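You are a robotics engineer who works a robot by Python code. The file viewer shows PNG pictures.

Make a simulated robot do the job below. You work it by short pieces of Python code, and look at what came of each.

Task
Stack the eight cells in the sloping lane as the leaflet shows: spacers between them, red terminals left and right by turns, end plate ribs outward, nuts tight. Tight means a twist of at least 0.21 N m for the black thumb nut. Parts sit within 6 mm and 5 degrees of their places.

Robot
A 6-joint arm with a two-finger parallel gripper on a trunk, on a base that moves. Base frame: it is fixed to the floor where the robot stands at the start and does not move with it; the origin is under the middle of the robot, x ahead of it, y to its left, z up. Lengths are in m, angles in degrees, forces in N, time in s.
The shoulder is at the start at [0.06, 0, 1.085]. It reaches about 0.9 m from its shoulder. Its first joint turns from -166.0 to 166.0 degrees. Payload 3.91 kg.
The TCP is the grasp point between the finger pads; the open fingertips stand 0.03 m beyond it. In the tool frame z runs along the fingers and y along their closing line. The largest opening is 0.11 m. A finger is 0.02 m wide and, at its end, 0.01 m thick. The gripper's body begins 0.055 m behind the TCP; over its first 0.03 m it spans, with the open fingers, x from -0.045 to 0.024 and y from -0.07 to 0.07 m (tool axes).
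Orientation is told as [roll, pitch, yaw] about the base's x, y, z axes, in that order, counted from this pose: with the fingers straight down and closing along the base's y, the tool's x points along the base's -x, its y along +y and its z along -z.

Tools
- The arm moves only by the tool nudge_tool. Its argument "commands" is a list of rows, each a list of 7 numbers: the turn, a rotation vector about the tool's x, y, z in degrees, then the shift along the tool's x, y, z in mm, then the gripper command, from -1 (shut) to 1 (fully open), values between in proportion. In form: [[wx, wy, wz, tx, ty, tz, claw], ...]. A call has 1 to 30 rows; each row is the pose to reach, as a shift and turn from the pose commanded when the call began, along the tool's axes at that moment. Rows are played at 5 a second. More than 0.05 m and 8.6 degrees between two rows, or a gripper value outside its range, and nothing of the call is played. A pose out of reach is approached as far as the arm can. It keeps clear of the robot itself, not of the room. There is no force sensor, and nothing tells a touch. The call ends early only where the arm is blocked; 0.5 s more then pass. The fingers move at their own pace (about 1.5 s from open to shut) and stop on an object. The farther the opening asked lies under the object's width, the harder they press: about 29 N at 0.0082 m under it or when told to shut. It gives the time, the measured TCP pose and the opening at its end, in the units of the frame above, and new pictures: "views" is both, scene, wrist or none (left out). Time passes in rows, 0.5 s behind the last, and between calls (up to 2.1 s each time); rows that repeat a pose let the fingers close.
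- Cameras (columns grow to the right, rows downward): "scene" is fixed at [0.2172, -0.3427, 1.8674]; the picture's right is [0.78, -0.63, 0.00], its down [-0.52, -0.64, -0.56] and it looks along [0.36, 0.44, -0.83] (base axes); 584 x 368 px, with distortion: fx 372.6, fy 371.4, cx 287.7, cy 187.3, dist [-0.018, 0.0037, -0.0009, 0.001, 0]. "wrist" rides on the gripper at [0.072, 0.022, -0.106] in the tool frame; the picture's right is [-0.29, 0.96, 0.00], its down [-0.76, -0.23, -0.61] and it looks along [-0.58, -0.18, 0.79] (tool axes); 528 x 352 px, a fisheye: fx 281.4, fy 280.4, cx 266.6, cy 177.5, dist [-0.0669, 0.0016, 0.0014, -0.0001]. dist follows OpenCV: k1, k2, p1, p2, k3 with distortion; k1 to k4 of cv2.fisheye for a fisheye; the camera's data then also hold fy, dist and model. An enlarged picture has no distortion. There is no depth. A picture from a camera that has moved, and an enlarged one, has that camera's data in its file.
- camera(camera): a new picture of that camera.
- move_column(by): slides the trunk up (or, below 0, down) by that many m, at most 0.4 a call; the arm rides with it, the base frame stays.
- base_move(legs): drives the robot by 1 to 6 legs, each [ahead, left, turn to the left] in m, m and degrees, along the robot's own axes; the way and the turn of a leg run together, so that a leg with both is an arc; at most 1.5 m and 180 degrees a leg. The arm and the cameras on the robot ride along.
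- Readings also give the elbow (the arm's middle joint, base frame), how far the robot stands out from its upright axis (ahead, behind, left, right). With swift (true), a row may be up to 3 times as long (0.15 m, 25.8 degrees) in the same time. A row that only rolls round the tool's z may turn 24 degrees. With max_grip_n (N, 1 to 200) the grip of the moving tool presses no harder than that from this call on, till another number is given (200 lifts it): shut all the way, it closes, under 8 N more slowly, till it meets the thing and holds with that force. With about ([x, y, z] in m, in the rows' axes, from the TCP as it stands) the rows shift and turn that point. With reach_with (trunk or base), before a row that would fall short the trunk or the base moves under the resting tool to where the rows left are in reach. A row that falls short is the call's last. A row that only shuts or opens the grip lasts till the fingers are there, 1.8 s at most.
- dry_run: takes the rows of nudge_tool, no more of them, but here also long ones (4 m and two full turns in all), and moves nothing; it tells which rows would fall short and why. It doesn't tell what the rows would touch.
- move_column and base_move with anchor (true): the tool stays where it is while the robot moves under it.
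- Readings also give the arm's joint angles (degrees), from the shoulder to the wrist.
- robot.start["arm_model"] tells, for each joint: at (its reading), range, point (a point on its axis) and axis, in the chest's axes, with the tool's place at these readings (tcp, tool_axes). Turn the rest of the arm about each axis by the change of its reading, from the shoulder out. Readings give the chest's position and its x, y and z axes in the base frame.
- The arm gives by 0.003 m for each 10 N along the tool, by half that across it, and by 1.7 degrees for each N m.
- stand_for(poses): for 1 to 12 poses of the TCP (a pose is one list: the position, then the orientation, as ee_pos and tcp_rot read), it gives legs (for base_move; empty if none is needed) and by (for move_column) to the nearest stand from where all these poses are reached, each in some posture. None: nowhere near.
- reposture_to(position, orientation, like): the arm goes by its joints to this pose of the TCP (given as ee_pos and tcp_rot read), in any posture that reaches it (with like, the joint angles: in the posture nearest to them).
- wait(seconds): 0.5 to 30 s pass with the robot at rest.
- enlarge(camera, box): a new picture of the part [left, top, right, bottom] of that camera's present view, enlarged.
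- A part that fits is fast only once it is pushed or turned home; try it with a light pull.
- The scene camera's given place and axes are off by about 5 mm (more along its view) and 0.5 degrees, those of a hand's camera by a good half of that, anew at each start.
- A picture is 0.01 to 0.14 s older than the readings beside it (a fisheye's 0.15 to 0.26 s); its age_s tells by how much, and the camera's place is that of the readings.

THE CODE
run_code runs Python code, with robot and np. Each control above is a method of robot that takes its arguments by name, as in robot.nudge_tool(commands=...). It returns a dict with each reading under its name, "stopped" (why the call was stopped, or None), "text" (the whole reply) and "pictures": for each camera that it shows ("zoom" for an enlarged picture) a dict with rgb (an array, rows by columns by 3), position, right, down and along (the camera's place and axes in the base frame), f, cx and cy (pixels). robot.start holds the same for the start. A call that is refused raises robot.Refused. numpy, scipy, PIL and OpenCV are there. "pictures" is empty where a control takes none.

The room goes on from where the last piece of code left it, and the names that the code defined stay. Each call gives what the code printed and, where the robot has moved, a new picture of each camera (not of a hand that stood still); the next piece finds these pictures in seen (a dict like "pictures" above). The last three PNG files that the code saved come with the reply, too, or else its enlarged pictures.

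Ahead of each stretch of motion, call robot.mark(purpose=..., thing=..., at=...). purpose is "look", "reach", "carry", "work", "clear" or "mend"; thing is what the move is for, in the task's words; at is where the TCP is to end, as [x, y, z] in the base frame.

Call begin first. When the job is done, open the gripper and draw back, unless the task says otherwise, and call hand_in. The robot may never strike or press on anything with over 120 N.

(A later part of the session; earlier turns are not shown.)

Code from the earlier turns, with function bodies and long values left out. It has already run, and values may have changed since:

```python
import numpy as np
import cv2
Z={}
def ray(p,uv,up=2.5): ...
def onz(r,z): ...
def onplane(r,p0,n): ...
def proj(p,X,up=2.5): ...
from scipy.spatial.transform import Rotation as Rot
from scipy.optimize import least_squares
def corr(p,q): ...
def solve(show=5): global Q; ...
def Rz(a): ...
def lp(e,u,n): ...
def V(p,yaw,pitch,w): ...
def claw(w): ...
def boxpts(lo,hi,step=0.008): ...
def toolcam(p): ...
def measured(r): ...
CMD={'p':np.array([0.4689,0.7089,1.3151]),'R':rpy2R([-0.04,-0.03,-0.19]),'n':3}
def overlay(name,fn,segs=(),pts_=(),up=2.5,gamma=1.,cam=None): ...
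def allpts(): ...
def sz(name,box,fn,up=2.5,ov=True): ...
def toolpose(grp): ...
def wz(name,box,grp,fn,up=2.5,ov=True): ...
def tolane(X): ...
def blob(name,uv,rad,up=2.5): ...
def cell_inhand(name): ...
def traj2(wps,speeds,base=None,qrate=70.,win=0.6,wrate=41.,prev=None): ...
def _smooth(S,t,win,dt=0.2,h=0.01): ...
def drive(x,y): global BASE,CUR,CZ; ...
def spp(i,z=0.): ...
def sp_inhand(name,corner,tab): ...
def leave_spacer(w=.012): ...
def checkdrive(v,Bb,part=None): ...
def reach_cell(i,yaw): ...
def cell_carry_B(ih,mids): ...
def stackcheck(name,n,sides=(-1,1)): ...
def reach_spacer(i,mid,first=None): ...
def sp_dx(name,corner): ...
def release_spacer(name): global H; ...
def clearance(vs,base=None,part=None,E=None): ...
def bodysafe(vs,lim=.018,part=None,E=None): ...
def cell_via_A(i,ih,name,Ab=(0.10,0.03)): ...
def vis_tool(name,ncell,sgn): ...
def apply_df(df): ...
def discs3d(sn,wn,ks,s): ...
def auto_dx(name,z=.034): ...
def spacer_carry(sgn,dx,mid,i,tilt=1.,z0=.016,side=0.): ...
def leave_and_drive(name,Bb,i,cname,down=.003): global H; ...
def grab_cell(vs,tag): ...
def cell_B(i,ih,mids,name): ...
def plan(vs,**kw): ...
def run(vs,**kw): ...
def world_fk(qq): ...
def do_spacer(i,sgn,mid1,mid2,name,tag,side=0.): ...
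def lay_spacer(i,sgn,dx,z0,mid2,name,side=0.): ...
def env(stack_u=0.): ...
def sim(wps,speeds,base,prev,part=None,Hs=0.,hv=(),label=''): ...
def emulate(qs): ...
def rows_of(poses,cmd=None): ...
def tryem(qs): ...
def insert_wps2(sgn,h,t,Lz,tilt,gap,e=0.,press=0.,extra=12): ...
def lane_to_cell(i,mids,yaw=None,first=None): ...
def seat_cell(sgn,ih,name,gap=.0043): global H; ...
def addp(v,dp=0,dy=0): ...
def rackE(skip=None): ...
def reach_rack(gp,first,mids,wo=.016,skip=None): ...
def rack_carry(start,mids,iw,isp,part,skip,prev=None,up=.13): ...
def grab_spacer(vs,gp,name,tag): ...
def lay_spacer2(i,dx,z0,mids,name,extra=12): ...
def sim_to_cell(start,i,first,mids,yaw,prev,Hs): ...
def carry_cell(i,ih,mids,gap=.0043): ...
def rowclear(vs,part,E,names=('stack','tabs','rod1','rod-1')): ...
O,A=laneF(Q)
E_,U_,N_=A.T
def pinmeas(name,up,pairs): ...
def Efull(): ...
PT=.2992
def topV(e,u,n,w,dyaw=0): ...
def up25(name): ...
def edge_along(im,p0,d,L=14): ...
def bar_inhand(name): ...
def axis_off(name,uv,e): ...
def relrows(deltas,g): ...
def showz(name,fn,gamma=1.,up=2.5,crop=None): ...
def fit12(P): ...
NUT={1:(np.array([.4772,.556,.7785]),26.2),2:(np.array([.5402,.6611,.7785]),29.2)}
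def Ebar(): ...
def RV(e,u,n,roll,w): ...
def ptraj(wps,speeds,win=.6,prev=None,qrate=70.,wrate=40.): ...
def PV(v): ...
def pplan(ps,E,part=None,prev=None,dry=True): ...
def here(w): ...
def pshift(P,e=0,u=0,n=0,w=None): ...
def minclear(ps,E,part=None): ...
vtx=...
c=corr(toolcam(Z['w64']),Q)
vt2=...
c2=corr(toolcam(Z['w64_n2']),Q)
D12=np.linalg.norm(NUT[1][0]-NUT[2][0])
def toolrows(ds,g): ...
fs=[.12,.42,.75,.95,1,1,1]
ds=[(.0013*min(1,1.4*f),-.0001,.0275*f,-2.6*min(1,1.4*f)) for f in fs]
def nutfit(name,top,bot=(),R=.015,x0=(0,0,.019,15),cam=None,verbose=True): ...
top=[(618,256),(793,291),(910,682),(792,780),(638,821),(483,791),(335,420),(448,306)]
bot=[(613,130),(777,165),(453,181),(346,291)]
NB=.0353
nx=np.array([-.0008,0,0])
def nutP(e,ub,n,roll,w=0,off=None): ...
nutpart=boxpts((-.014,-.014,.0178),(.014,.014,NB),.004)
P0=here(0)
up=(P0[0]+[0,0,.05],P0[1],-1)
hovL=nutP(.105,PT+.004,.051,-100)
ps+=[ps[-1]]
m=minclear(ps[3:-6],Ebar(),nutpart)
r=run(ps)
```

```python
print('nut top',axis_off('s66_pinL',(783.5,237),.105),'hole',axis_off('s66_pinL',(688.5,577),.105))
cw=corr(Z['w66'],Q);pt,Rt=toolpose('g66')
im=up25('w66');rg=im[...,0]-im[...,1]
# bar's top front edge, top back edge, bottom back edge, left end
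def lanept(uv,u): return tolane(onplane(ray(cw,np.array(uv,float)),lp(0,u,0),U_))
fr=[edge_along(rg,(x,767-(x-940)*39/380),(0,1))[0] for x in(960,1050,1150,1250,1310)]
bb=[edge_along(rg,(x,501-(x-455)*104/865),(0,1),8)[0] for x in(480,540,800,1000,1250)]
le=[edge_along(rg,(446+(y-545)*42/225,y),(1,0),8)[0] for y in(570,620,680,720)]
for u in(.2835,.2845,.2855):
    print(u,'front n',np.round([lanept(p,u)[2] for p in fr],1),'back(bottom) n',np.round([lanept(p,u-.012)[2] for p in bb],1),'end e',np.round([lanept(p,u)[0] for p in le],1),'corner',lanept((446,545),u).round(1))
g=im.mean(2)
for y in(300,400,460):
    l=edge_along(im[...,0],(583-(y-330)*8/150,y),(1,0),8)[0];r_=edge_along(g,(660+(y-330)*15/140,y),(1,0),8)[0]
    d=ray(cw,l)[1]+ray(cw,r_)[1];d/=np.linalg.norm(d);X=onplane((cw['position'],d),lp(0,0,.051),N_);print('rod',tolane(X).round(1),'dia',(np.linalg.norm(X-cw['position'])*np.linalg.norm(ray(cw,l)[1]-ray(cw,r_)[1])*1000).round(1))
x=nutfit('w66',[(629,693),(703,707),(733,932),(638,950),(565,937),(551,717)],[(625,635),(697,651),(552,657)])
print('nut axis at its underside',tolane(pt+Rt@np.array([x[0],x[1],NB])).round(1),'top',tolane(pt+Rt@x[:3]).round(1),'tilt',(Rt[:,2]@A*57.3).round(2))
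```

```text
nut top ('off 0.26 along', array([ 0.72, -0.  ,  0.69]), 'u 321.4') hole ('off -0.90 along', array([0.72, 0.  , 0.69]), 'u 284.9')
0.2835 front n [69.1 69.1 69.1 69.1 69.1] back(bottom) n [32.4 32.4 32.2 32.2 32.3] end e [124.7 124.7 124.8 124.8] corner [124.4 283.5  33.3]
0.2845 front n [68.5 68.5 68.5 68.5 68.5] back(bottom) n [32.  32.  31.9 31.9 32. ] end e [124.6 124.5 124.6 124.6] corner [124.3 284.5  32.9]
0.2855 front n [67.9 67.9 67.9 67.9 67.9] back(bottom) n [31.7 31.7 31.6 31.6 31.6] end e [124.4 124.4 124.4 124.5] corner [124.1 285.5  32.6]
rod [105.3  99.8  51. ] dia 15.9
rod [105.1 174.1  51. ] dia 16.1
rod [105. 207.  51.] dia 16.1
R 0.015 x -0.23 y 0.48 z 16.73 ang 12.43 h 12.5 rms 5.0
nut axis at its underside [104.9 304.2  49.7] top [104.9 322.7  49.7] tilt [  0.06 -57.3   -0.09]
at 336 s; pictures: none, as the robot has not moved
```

```python
wz('w66_n',[220,110,330,210],'g66','w.png',ov=False)
xin=nutfit('w65',top,bot,.015)
def nutsegs(x,R=.015,h=.0126):
    t=np.radians(x[3]+30*np.arange(13));S=[]
    for hh in(0,h):
        ring=np.stack([x[0]+R*np.cos(t),x[1]+R*np.sin(t),np.full(13,x[2]+hh)],1);S+=list(zip(ring[:-1],ring[1:]))
    return S
overlay('w66_n','w.png',segs=nutsegs(xin),gamma=.55,cam=corr(toolcam(Z['w66_n']),Q))
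```

```text
R 0.015 x -0.82 y -0.02 z 17.75 ang 14.23 h 12.6 rms 1.3
at 336 s; pictures: w.png
```

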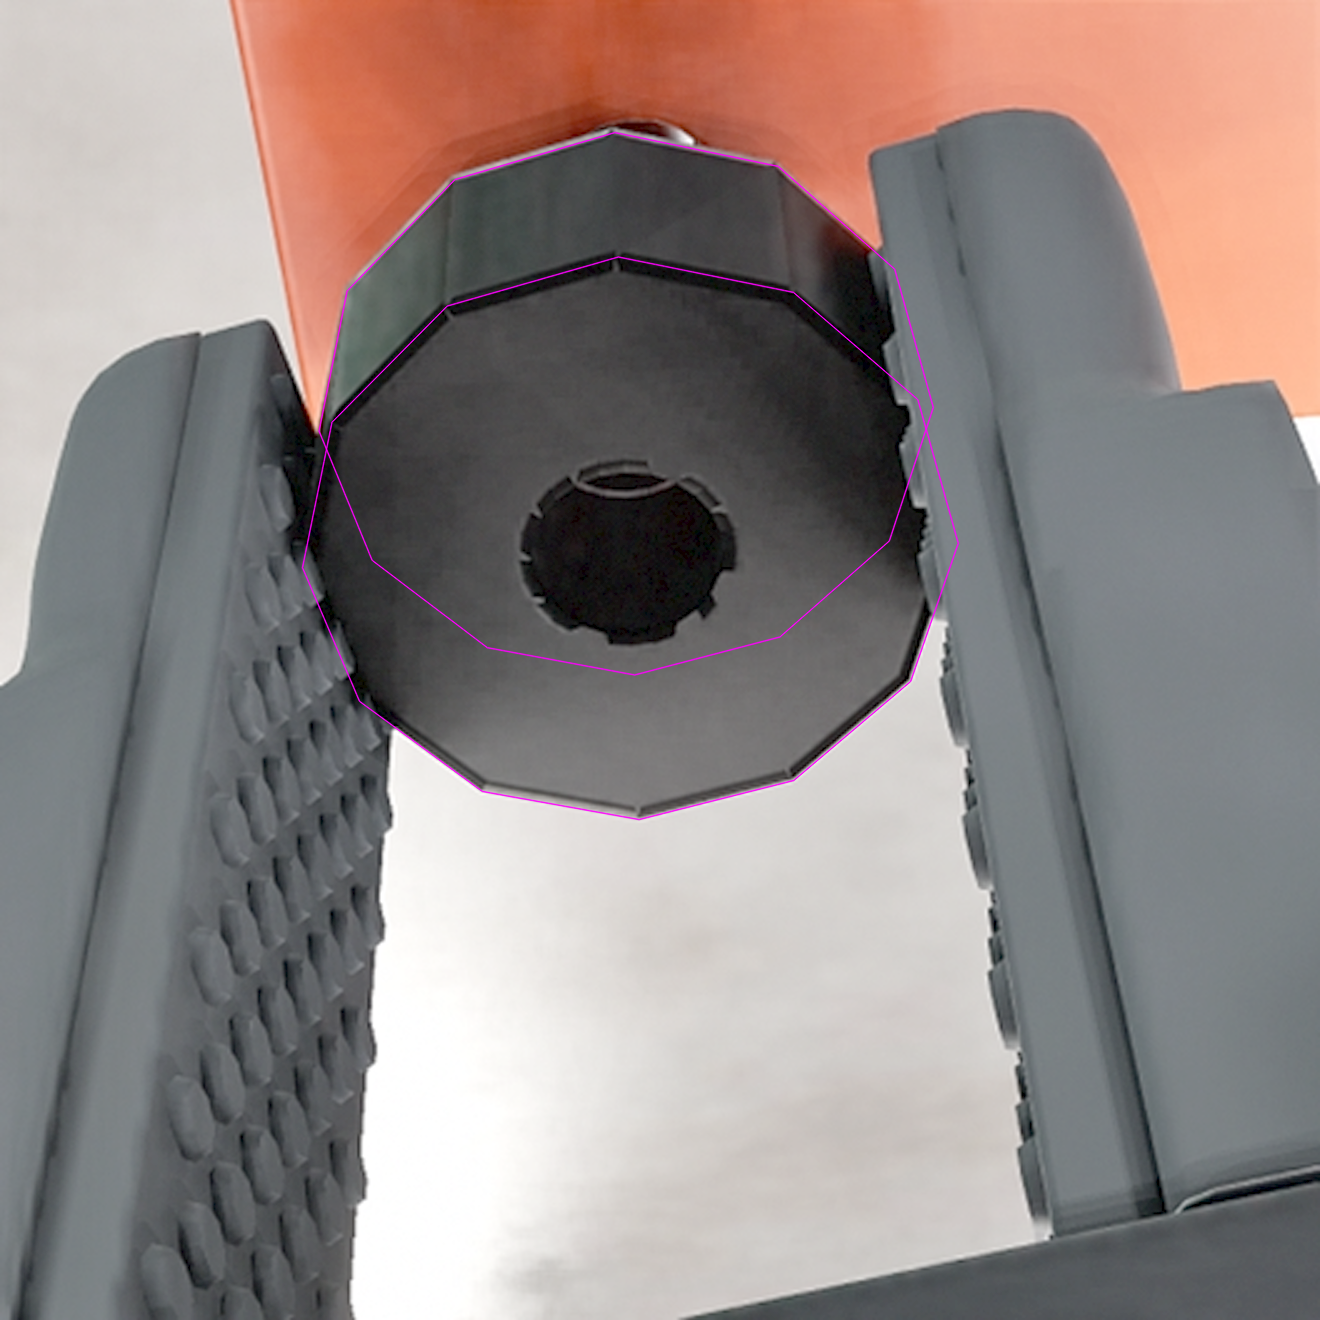

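```python
r=run(relrows([(0,u,.0001,0) for u in(-.002,-.005,-.0075,-.009,-.0095,-.0095)],-1),free=False)
print(tolane(measured(r)[0]).round(1),tolane(CMD['p']).round(1))
wz('w67',[170,40,380,220],'g67','w.png',ov=False);showz('w67','w.png',.7,up=1.8)
sz('s67_pinL',[247,82,277,112],'p2.png',up=2.5,ov=False);showz('s67_pinL','p2.png',.7)
```

```text
t 337.7 p [0.698  0.3551 1.1358] err mm [ 0.1 -0.7  0.3] deg [-0.01 -0.07 -0.1 ] w 0.0277 q [-22.3, 48.8, 0.0, 50.6, 9.6, 102.7, -166.4] cz 1.1465 stopped None
[104.6 329.8  50. ] [105.3 329.4  50. ]
at 338 s; pictures: scene, wrist, w.png, p2.png
```

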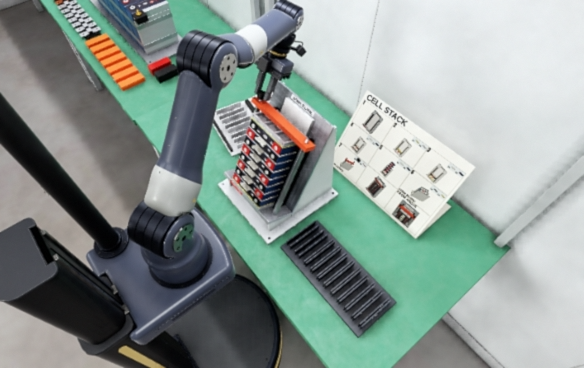

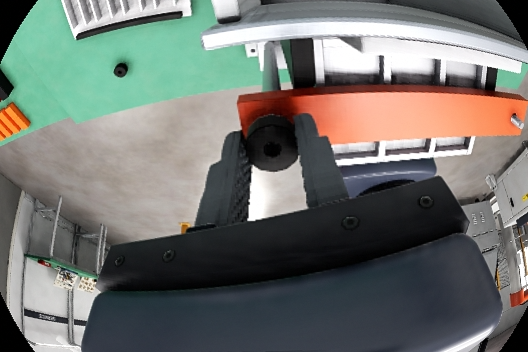

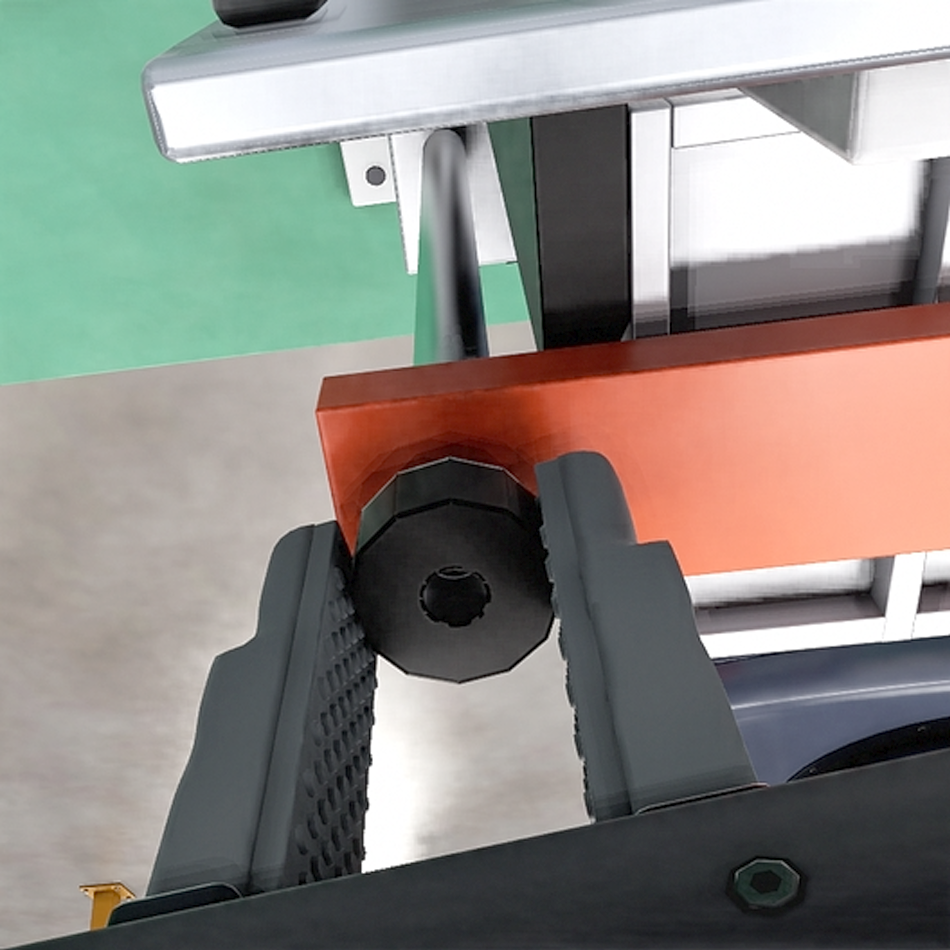

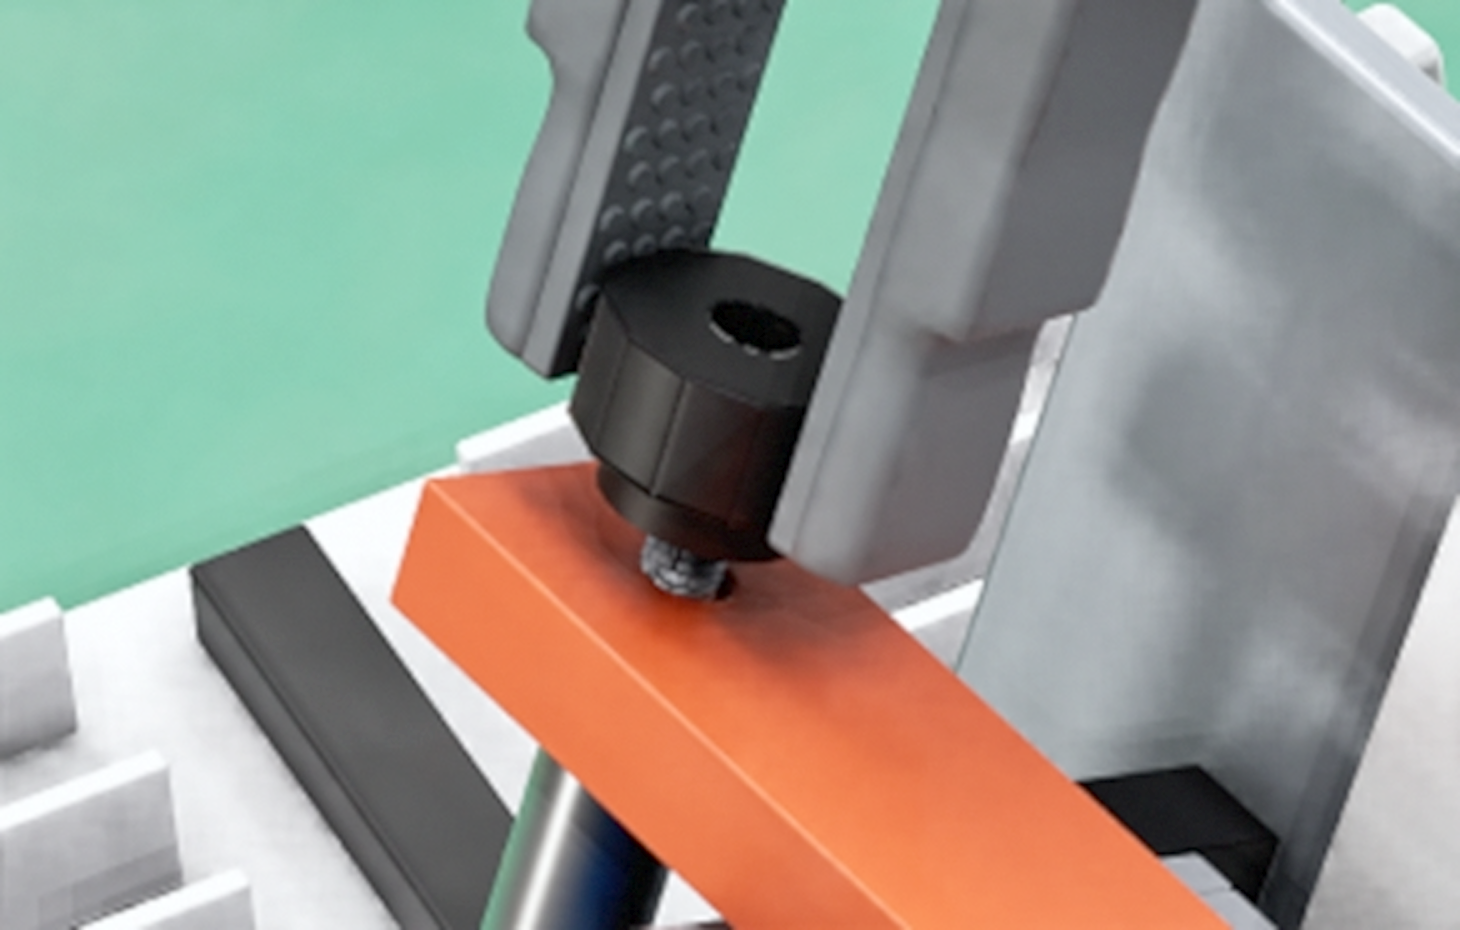

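```python
def match(n0,n1,box,srch=140):
    a=up25(n0).mean(2).astype(np.float32)**.6;b=up25(n1).mean(2).astype(np.float32)**.6
    x0,y0,x1,y1=box;T=a[y0:y1,x0:x1];X0,Y0=max(0,x0-srch),max(0,y0-srch);S=b[Y0:y1+srch,X0:x1+srch]
    m=cv2.matchTemplate(S,T,cv2.TM_CCOEFF_NORMED);_,v,_,(i,j)=cv2.minMaxLoc(m)
    dx=.5*(m[j,i-1]-m[j,i+1])/(m[j,i-1]-2*m[j,i]+m[j,i+1]);dy=.5*(m[j-1,i]-m[j+1,i])/(m[j-1,i]-2*m[j,i]+m[j+1,i])
    return np.array([X0+i+dx-x0,Y0+j+dy-y0]),v
d,v=match('s66_pinL','s67_pinL',(620,170,860,370));print(d,v,axis_off('s67_pinL',np.array([783.5,237])+d,.105))
print(match('s66_pinL','s67_pinL',(380,470,520,620),20))
```

```text
[-27.9344  91.0091] 0.9925077557563782 ('off 0.18 along', array([ 0.72, -0.  ,  0.69]), 'u 311.7')
(array([-0.1291, -0.0678], dtype=float32), 0.9926838278770447)
at 338 s; pictures: none, as the robot has not moved
```

```python
r=run(relrows([(0,u,0,0) for u in(-.0015,-.003,-.004,-.004)],-1),free=False)
print(tolane(measured(r)[0]).round(1),tolane(CMD['p']).round(1))
sz('s68_pinL',[247,82,277,112],'p2.png',up=2.5,ov=False);showz('s68_pinL','p2.png',.7)
d,v=match('s66_pinL','s68_pinL',(620,170,860,370),200);print(d,v,axis_off('s68_pinL',np.array([783.5,237])+d,.105))
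d,v=match('s66_pinL','s68_pinL',(900,160,1120,330),200);print('finger',d,v)
wz('w68_n',[220,110,330,210],'g68','w.png',ov=False);overlay('w68_n','w.png',segs=nutsegs(xin),gamma=.55,cam=corr(toolcam(Z['w68_n']),Q))
```

```text
t 338.6 p [0.697  0.3558 1.1339] err mm [0.8 0.  2. ] deg [-0.16 -0.18 -0.33] w 0.0269 q [-22.4, 48.7, 0.0, 51.1, 9.5, 102.3, -166.2] cz 1.1466 stopped None
[105.3 327.6  50.2] [105.3 325.4  50. ]
[-35.412  114.4851] 0.9749362468719482 ('off 0.18 along', array([0.72, 0.  , 0.69]), 'u 309.1')
finger [-37.2114 114.2384] 0.9753016233444214
at 339 s; pictures: scene, wrist, p2.png, w.png
```

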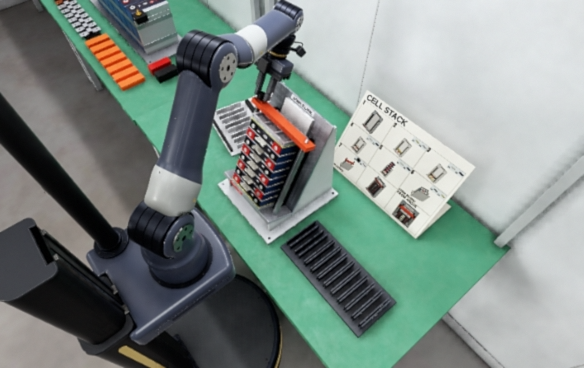

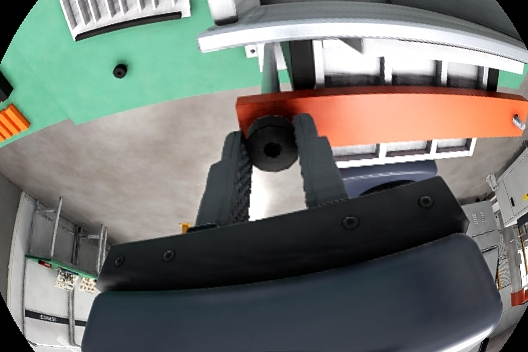

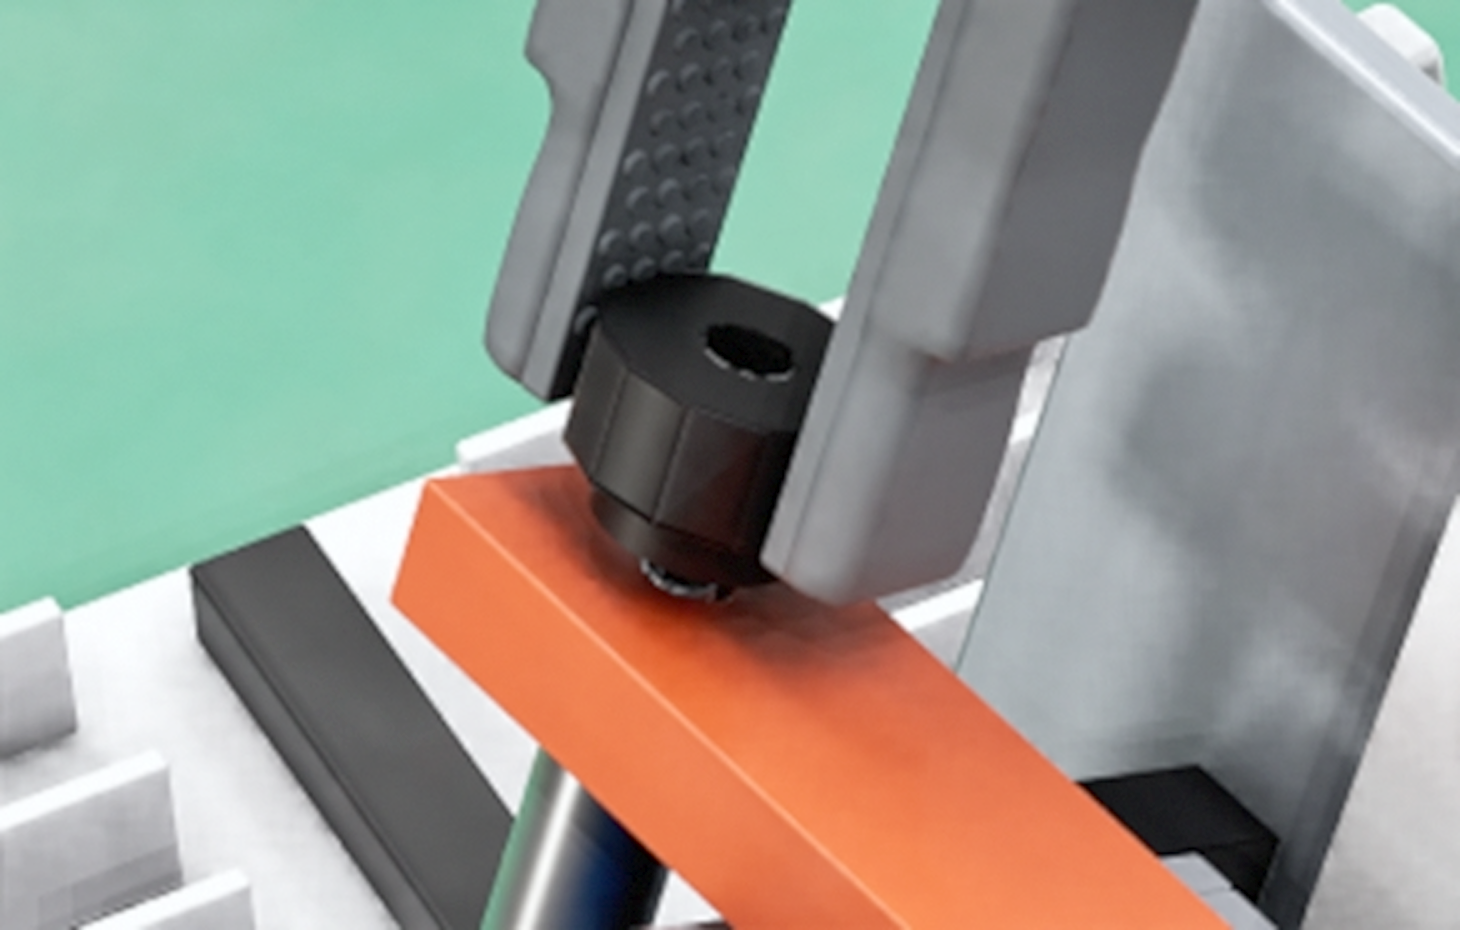

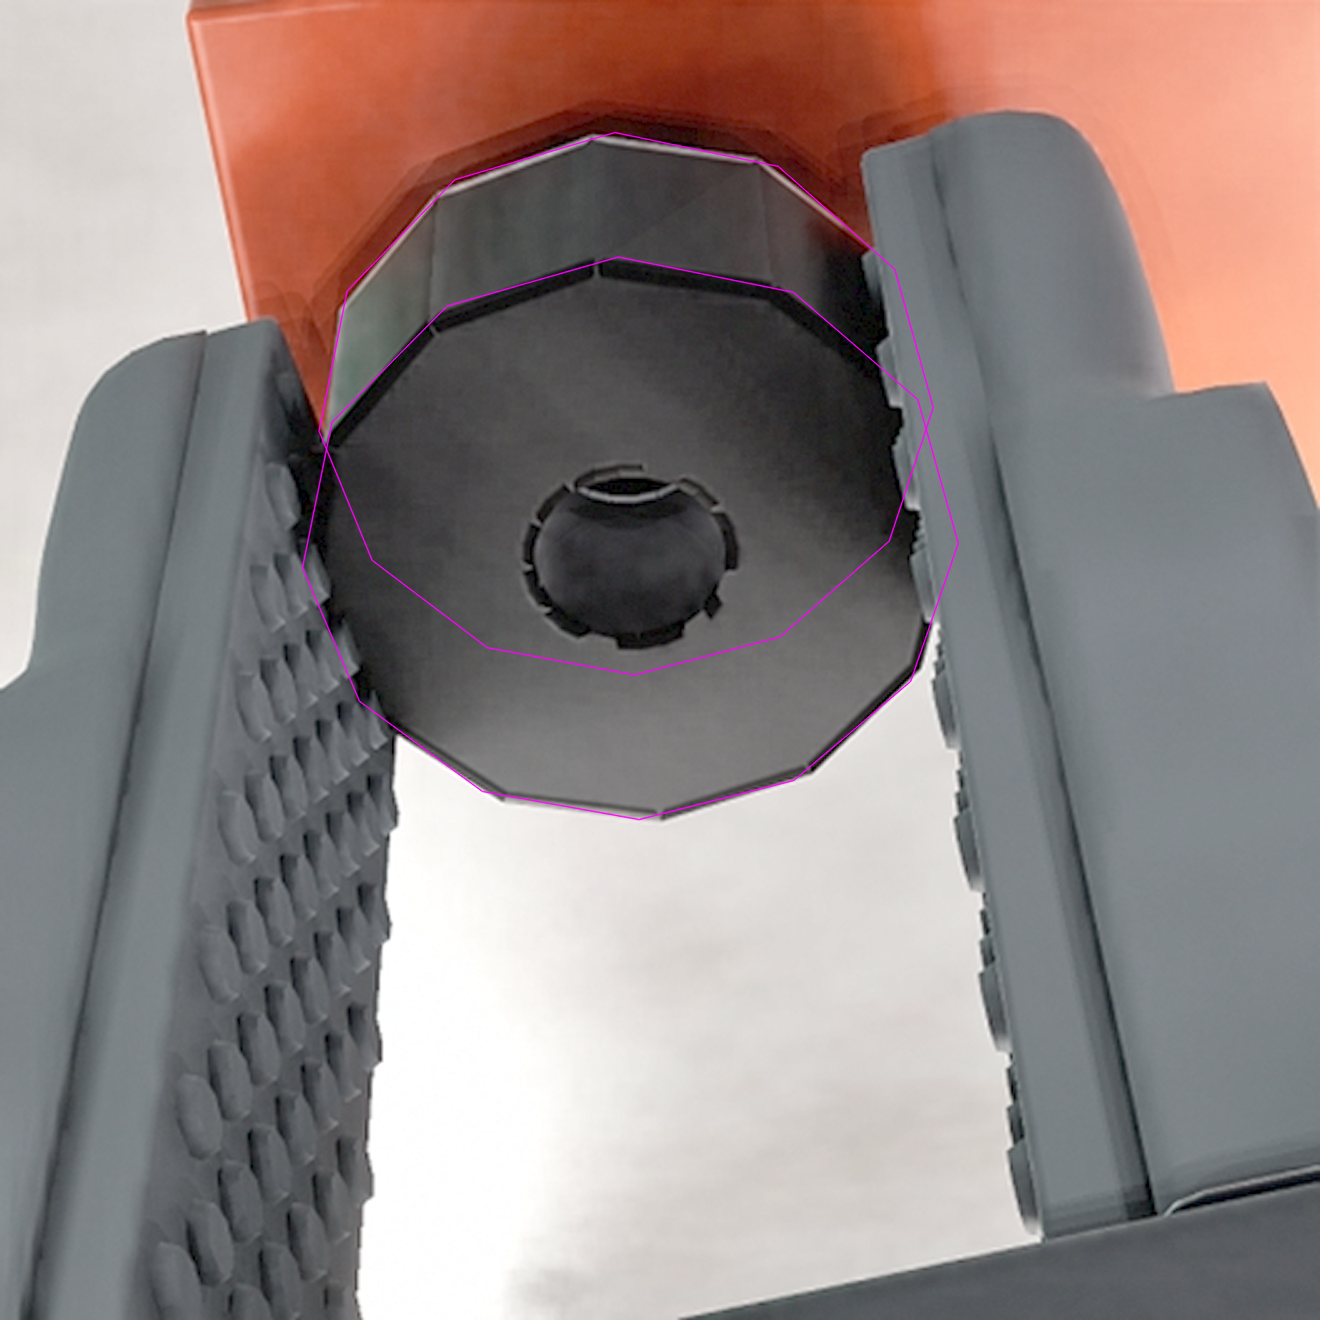

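```python
def rollprof(total,vmax=23.,ramp=(.45,.8)):
    n=int(np.ceil(abs(total)/vmax-2*sum(ramp)));steps=np.r_[ramp,np.ones(max(n,0)),ramp[::-1]]
    return np.cumsum(steps)/steps.sum()*total
ROLL=-100.
rs=rollprof(330);print(np.diff(np.r_[0,rs]).round(1))
ds=[(*(nx-Rz(a)@nx),a) for a in rs];ds+=[ds[-1]]
ps=toolrows(ds,-1)
t=robot.dry_run(commands=rows_of(ps))['text'];print(t);assert t.startswith('every')
m=minclear(ps,Ebar());print({k:round(1000*v) for k,v in m.items() if v<.03})
robot.mark(purpose='work',thing='first thumb nut',at=[float(v) for v in ps[-1][0]])
try: r=run(ps,free=False)
except robot.Refused as e: print('refused',e)
else:
    ROLL+=330
    print(tolane(measured(r)[0]).round(1),tolane(CMD['p']).round(1))
    sz('s69_pinL',[247,82,277,112],'p2.png',up=2.5,ov=False);showz('s69_pinL','p2.png',.7)
    wz('w69_n',[220,110,330,210],'g69','w.png',ov=False);overlay('w69_n','w.png',segs=nutsegs(xin),gamma=.55,cam=corr(toolcam(Z['w69_n']),Q))
```

```text
[10.2 18.2 22.8 22.8 22.8 22.8 22.8 22.8 22.8 22.8 22.8 22.8 22.8 22.8 18.2 10.2]
every row is in reach
{('fingers', 'rail1'): 28, ('fingers', 'rod1'): -3, ('fingers', 'bar'): 11}
t 342.2 p [0.6964 0.3565 1.1333] err mm [0.4 0.4 1.4] deg [-0.04 -0.01  0.  ] w 0.0271 q [-22.5, 48.7, 0.0, 51.2, 9.6, 102.3, 163.6] cz 1.1465 stopped None
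[106.  326.8  50.5] [105.6 325.4  50.2]
at 342 s; pictures: scene, wrist, p2.png, w.png
```

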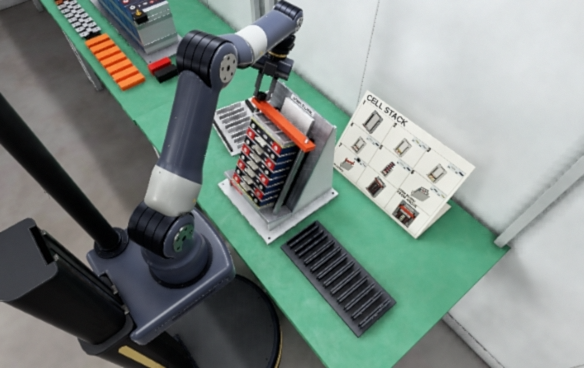

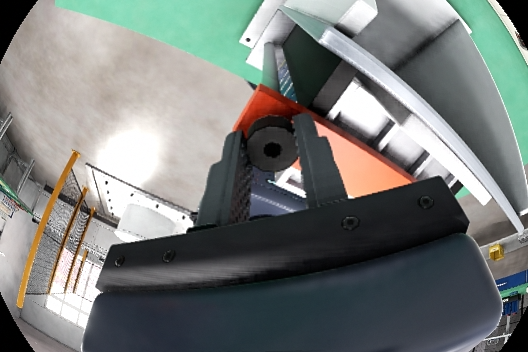

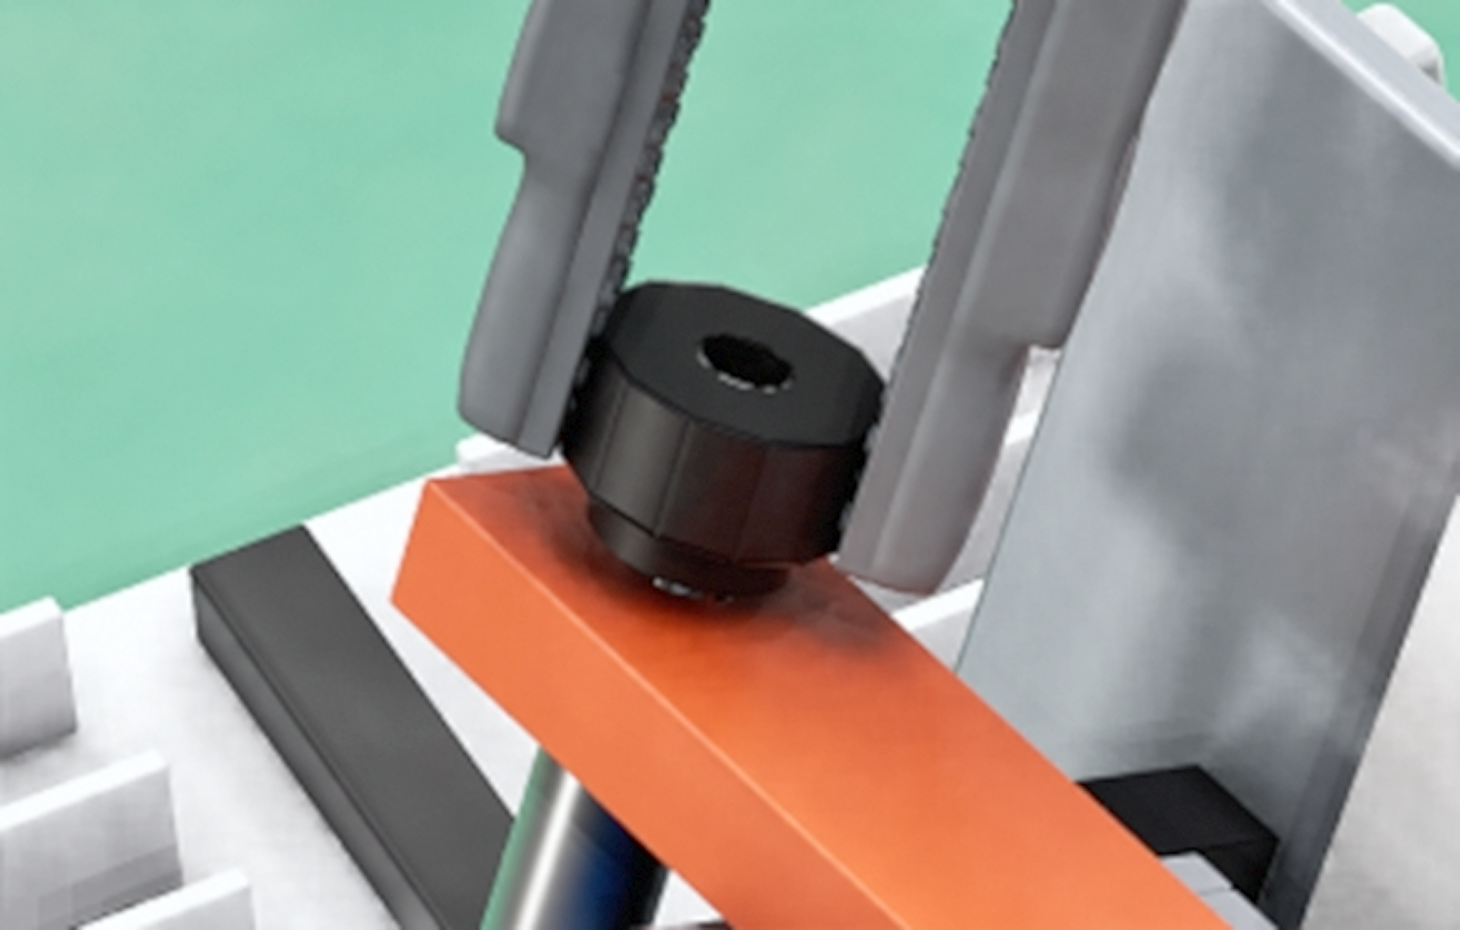

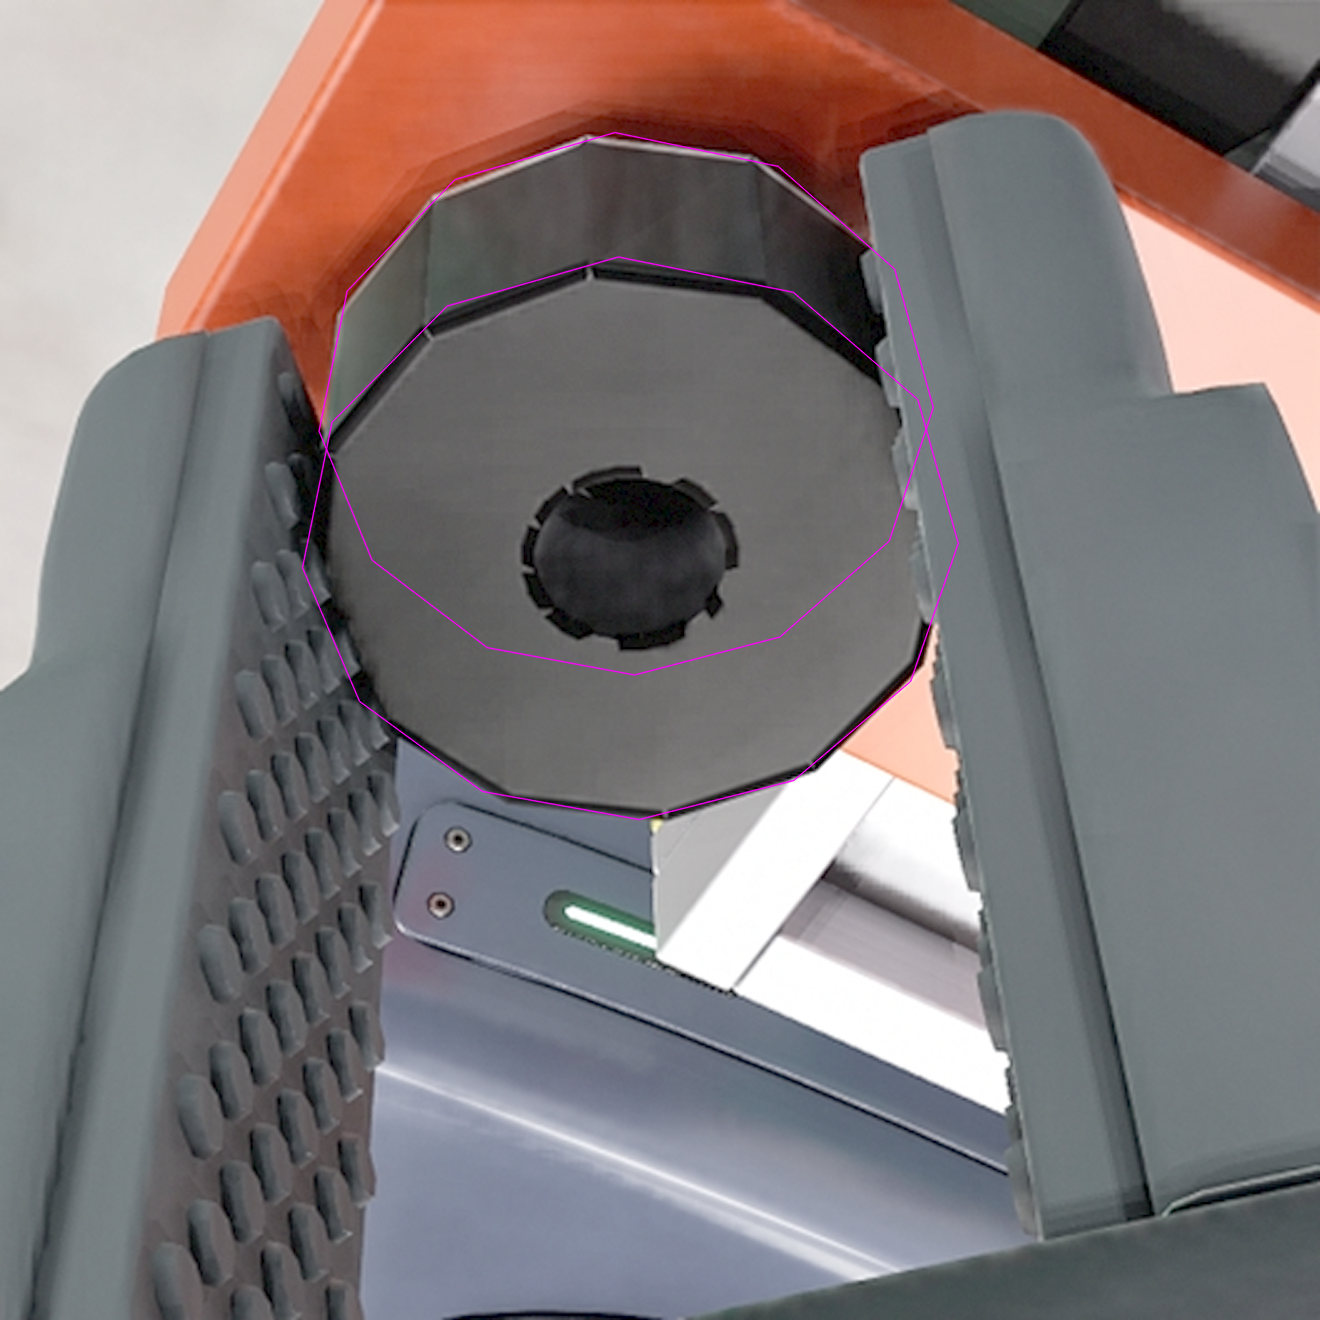

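```python
print(axis_off('s69_pinL',(745,362.3),.105))
def cycle(back=330,fwd=330,shift0=(0,0,0),wo=.037,**kw):
    """open, wind back, grip, turn clockwise following the thread; shift0 (base axes) recentres the hand on the way back"""
    global ROLL
    p0,R0_=CMD['p'].copy(),CMD['R'].copy();s=np.array(shift0,float)
    nb=int(np.ceil(back/23.6));nf=int(np.ceil(fwd/23.6))
    ps=[(p0,R0_,claw(wo))]
    ps+=[(p0+s*k/nb,R0_@Rz(-back*k/nb),claw(wo)) for k in range(1,nb+1)]
    ps+=[(ps[-1][0],ps[-1][1],-1)]
    ps+=[(p0+s-U_*.00125*fwd*k/nf/360,R0_@Rz(-back+fwd*k/nf),-1) for k in range(1,nf+1)]
    if len(ps)<30: ps+=[ps[-1]]
    t=robot.dry_run(commands=rows_of(ps))['text'];assert t.startswith('every'),t
    robot.mark(purpose='work',thing=NUTNAME,at=[float(v) for v in ps[-1][0]])
    r=run(ps,free=False,**kw);ROLL+=fwd-back
    print('lane',tolane(measured(r)[0]).round(1),'cmd',tolane(CMD['p']).round(1));return r
NUTNAME='first thumb nut'
def nutpics(tag,box=[247,82,277,112]):
    sz('s'+tag,box,'p2.png',up=2.5,ov=False);showz('s'+tag,'p2.png',.7)
    wz('w'+tag,[220,110,330,210],'g'+tag,'w.png',ov=False);overlay('w'+tag,'w.png',segs=nutsegs([0,0,.0178,15]),gamma=.55,cam=corr(toolcam(Z['w'+tag]),Q))
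r=cycle(shift0=CMD['R']@nx+U_*.0004);nutpics('70')
```

```text
('off 0.15 along', array([ 0.72, -0.  ,  0.69]), 'u 308.0')
t 349.4 p [0.6953 0.3557 1.132 ] err mm [0.1 0.1 0.5] deg [-0.17  0.14  0.09] w 0.0286 q [-22.5, 48.7, 0.0, 51.5, 9.5, 102.2, 163.5] cz 1.1465 stopped None
lane [105.3 325.2  50.9] cmd [105.1 324.7  50.8]
at 349 s; pictures: scene, wrist, p2.png, w.png
```

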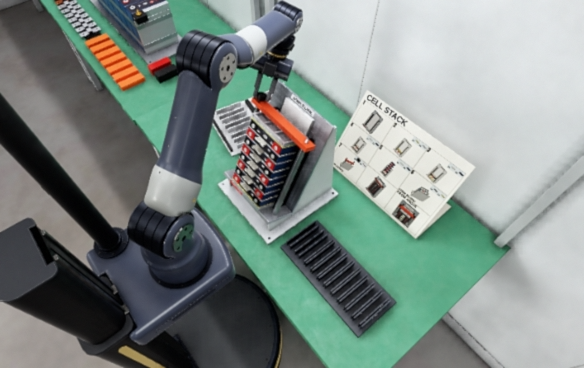

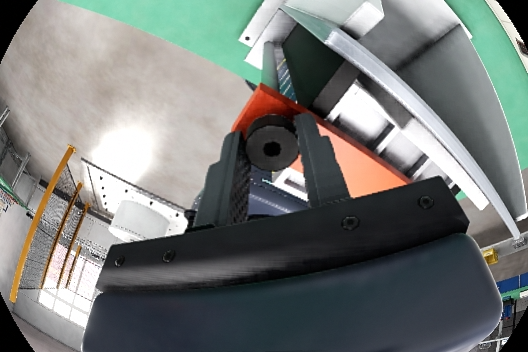

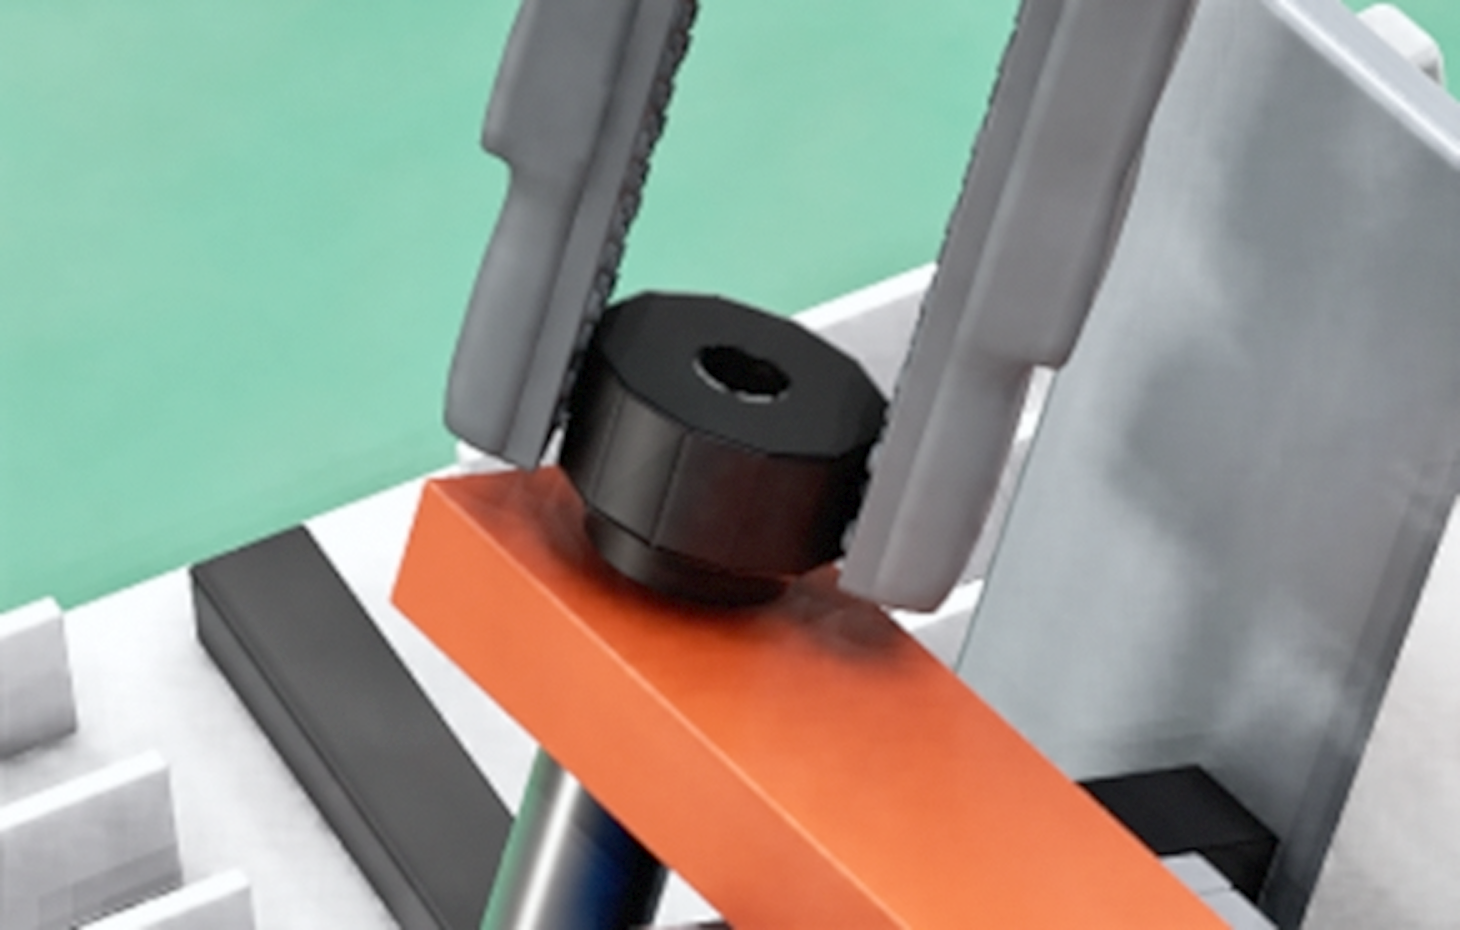

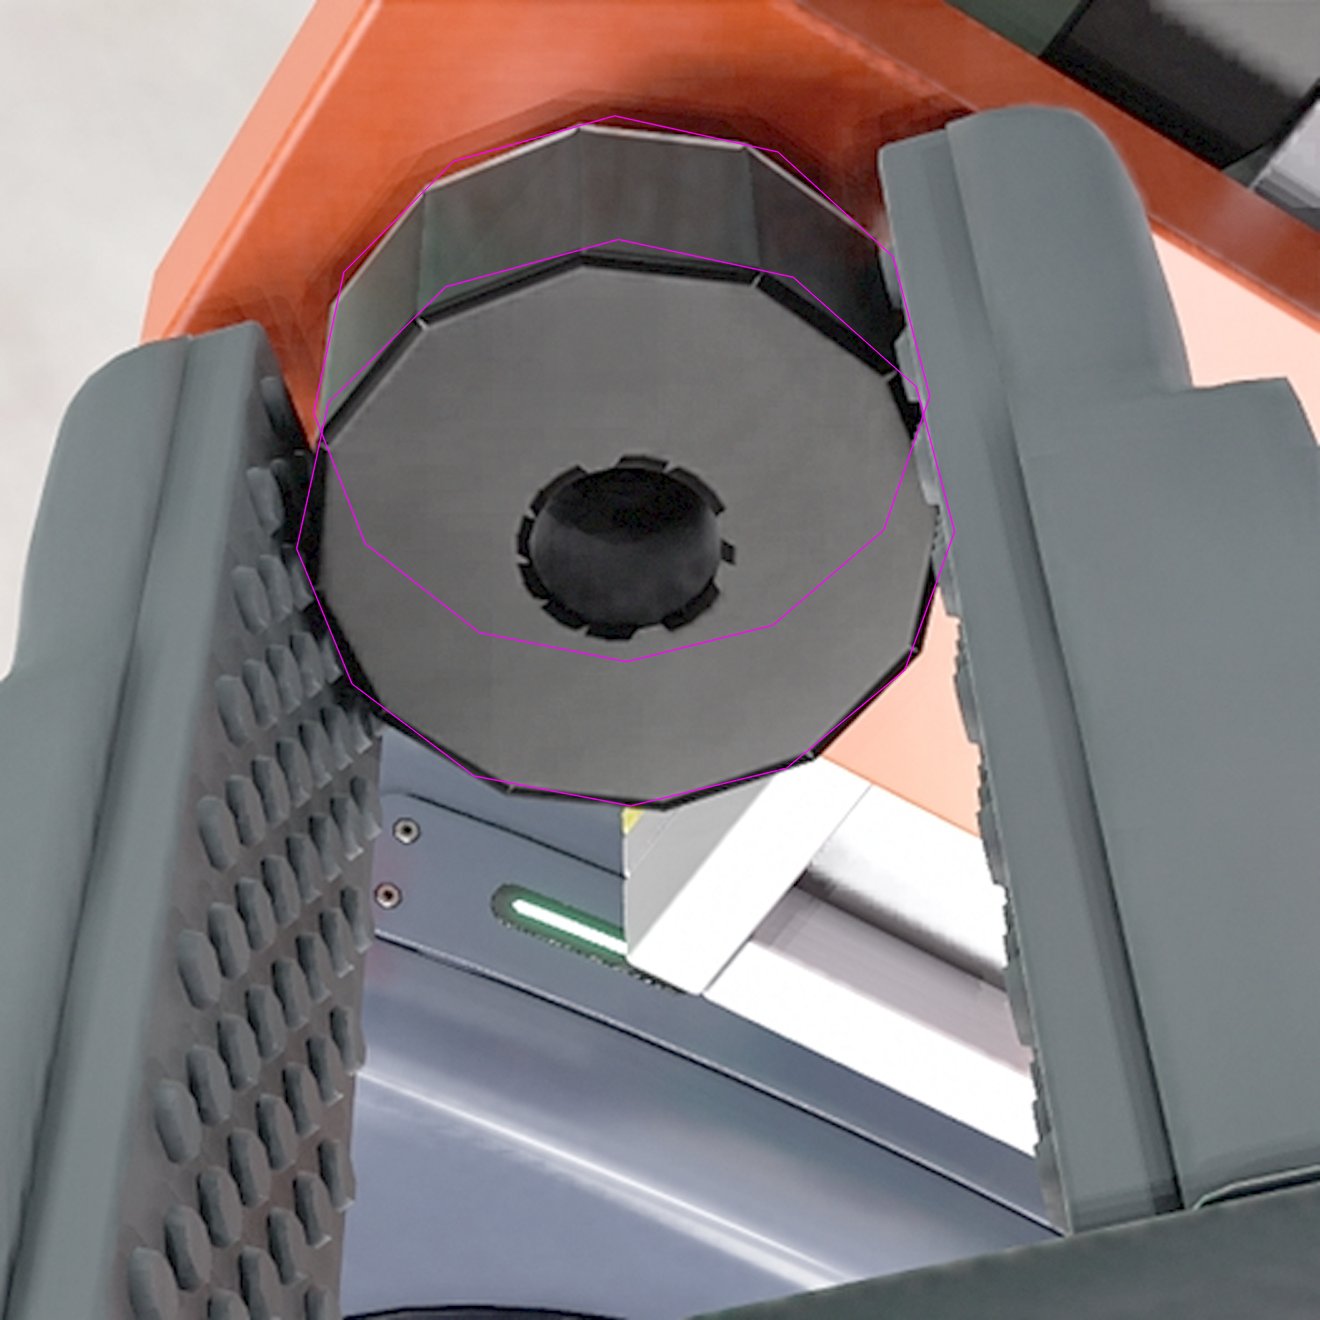

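```python
print(axis_off('s70',(742,373),.105))
cs=corr(Z['s67_pinL'],Q)
# outline of the collar's lower edge in the picture where it stood clear of the bar
im=up25('s67_pinL').mean(2)
pts_=[edge_along(im,p,d,10)[0] for p,d in[((598,485),(-1,0)),((610,508),(-.7,.7)),((630,524),(-.6,.8)),((668,545),(-.4,.9)),((700,555),(-.2,1)),((735,560),(0,1)),((760,561),(0,1))]]
print(np.round(pts_,1))
def collar(x,c):
    t=np.linspace(0,2*np.pi,720);return proj(c,np.array([lp(.105+.00013+x[1]*np.cos(a),x[0],.0512+.00013+x[1]*np.sin(a)) for a in t]))
def f(x):
    uv=collar(x,cs);return [np.linalg.norm(uv-p,axis=1).min() for p in pts_]
s=least_squares(f,[.294,.010],x_scale=1e-3);print(s.x,np.round(s.fun,1),'height',311.7-1000*s.x[0])
ring=[lp(.105+s.x[1]*np.cos(a),.2849,.0512+s.x[1]*np.sin(a)) for a in np.linspace(0,2*np.pi,40)]
overlay('s70','t.png',segs=list(zip(ring[:-1],ring[1:])),gamma=.5)
```

```text
('off 0.12 along', array([0.72, 0.  , 0.69]), 'u 306.8')
[[596.1 485. ]
 [611.  507. ]
 [630.8 523. ]
 [667.9 545.3]
 [700.  554.9]
 [735.  562.4]
 [760.  563. ]]
[0.2927 0.0105] [0.1 0.2 0.7 1.  0.8 0.2 0.2] height 18.977520332635493
at 349 s; pictures: t.png
```

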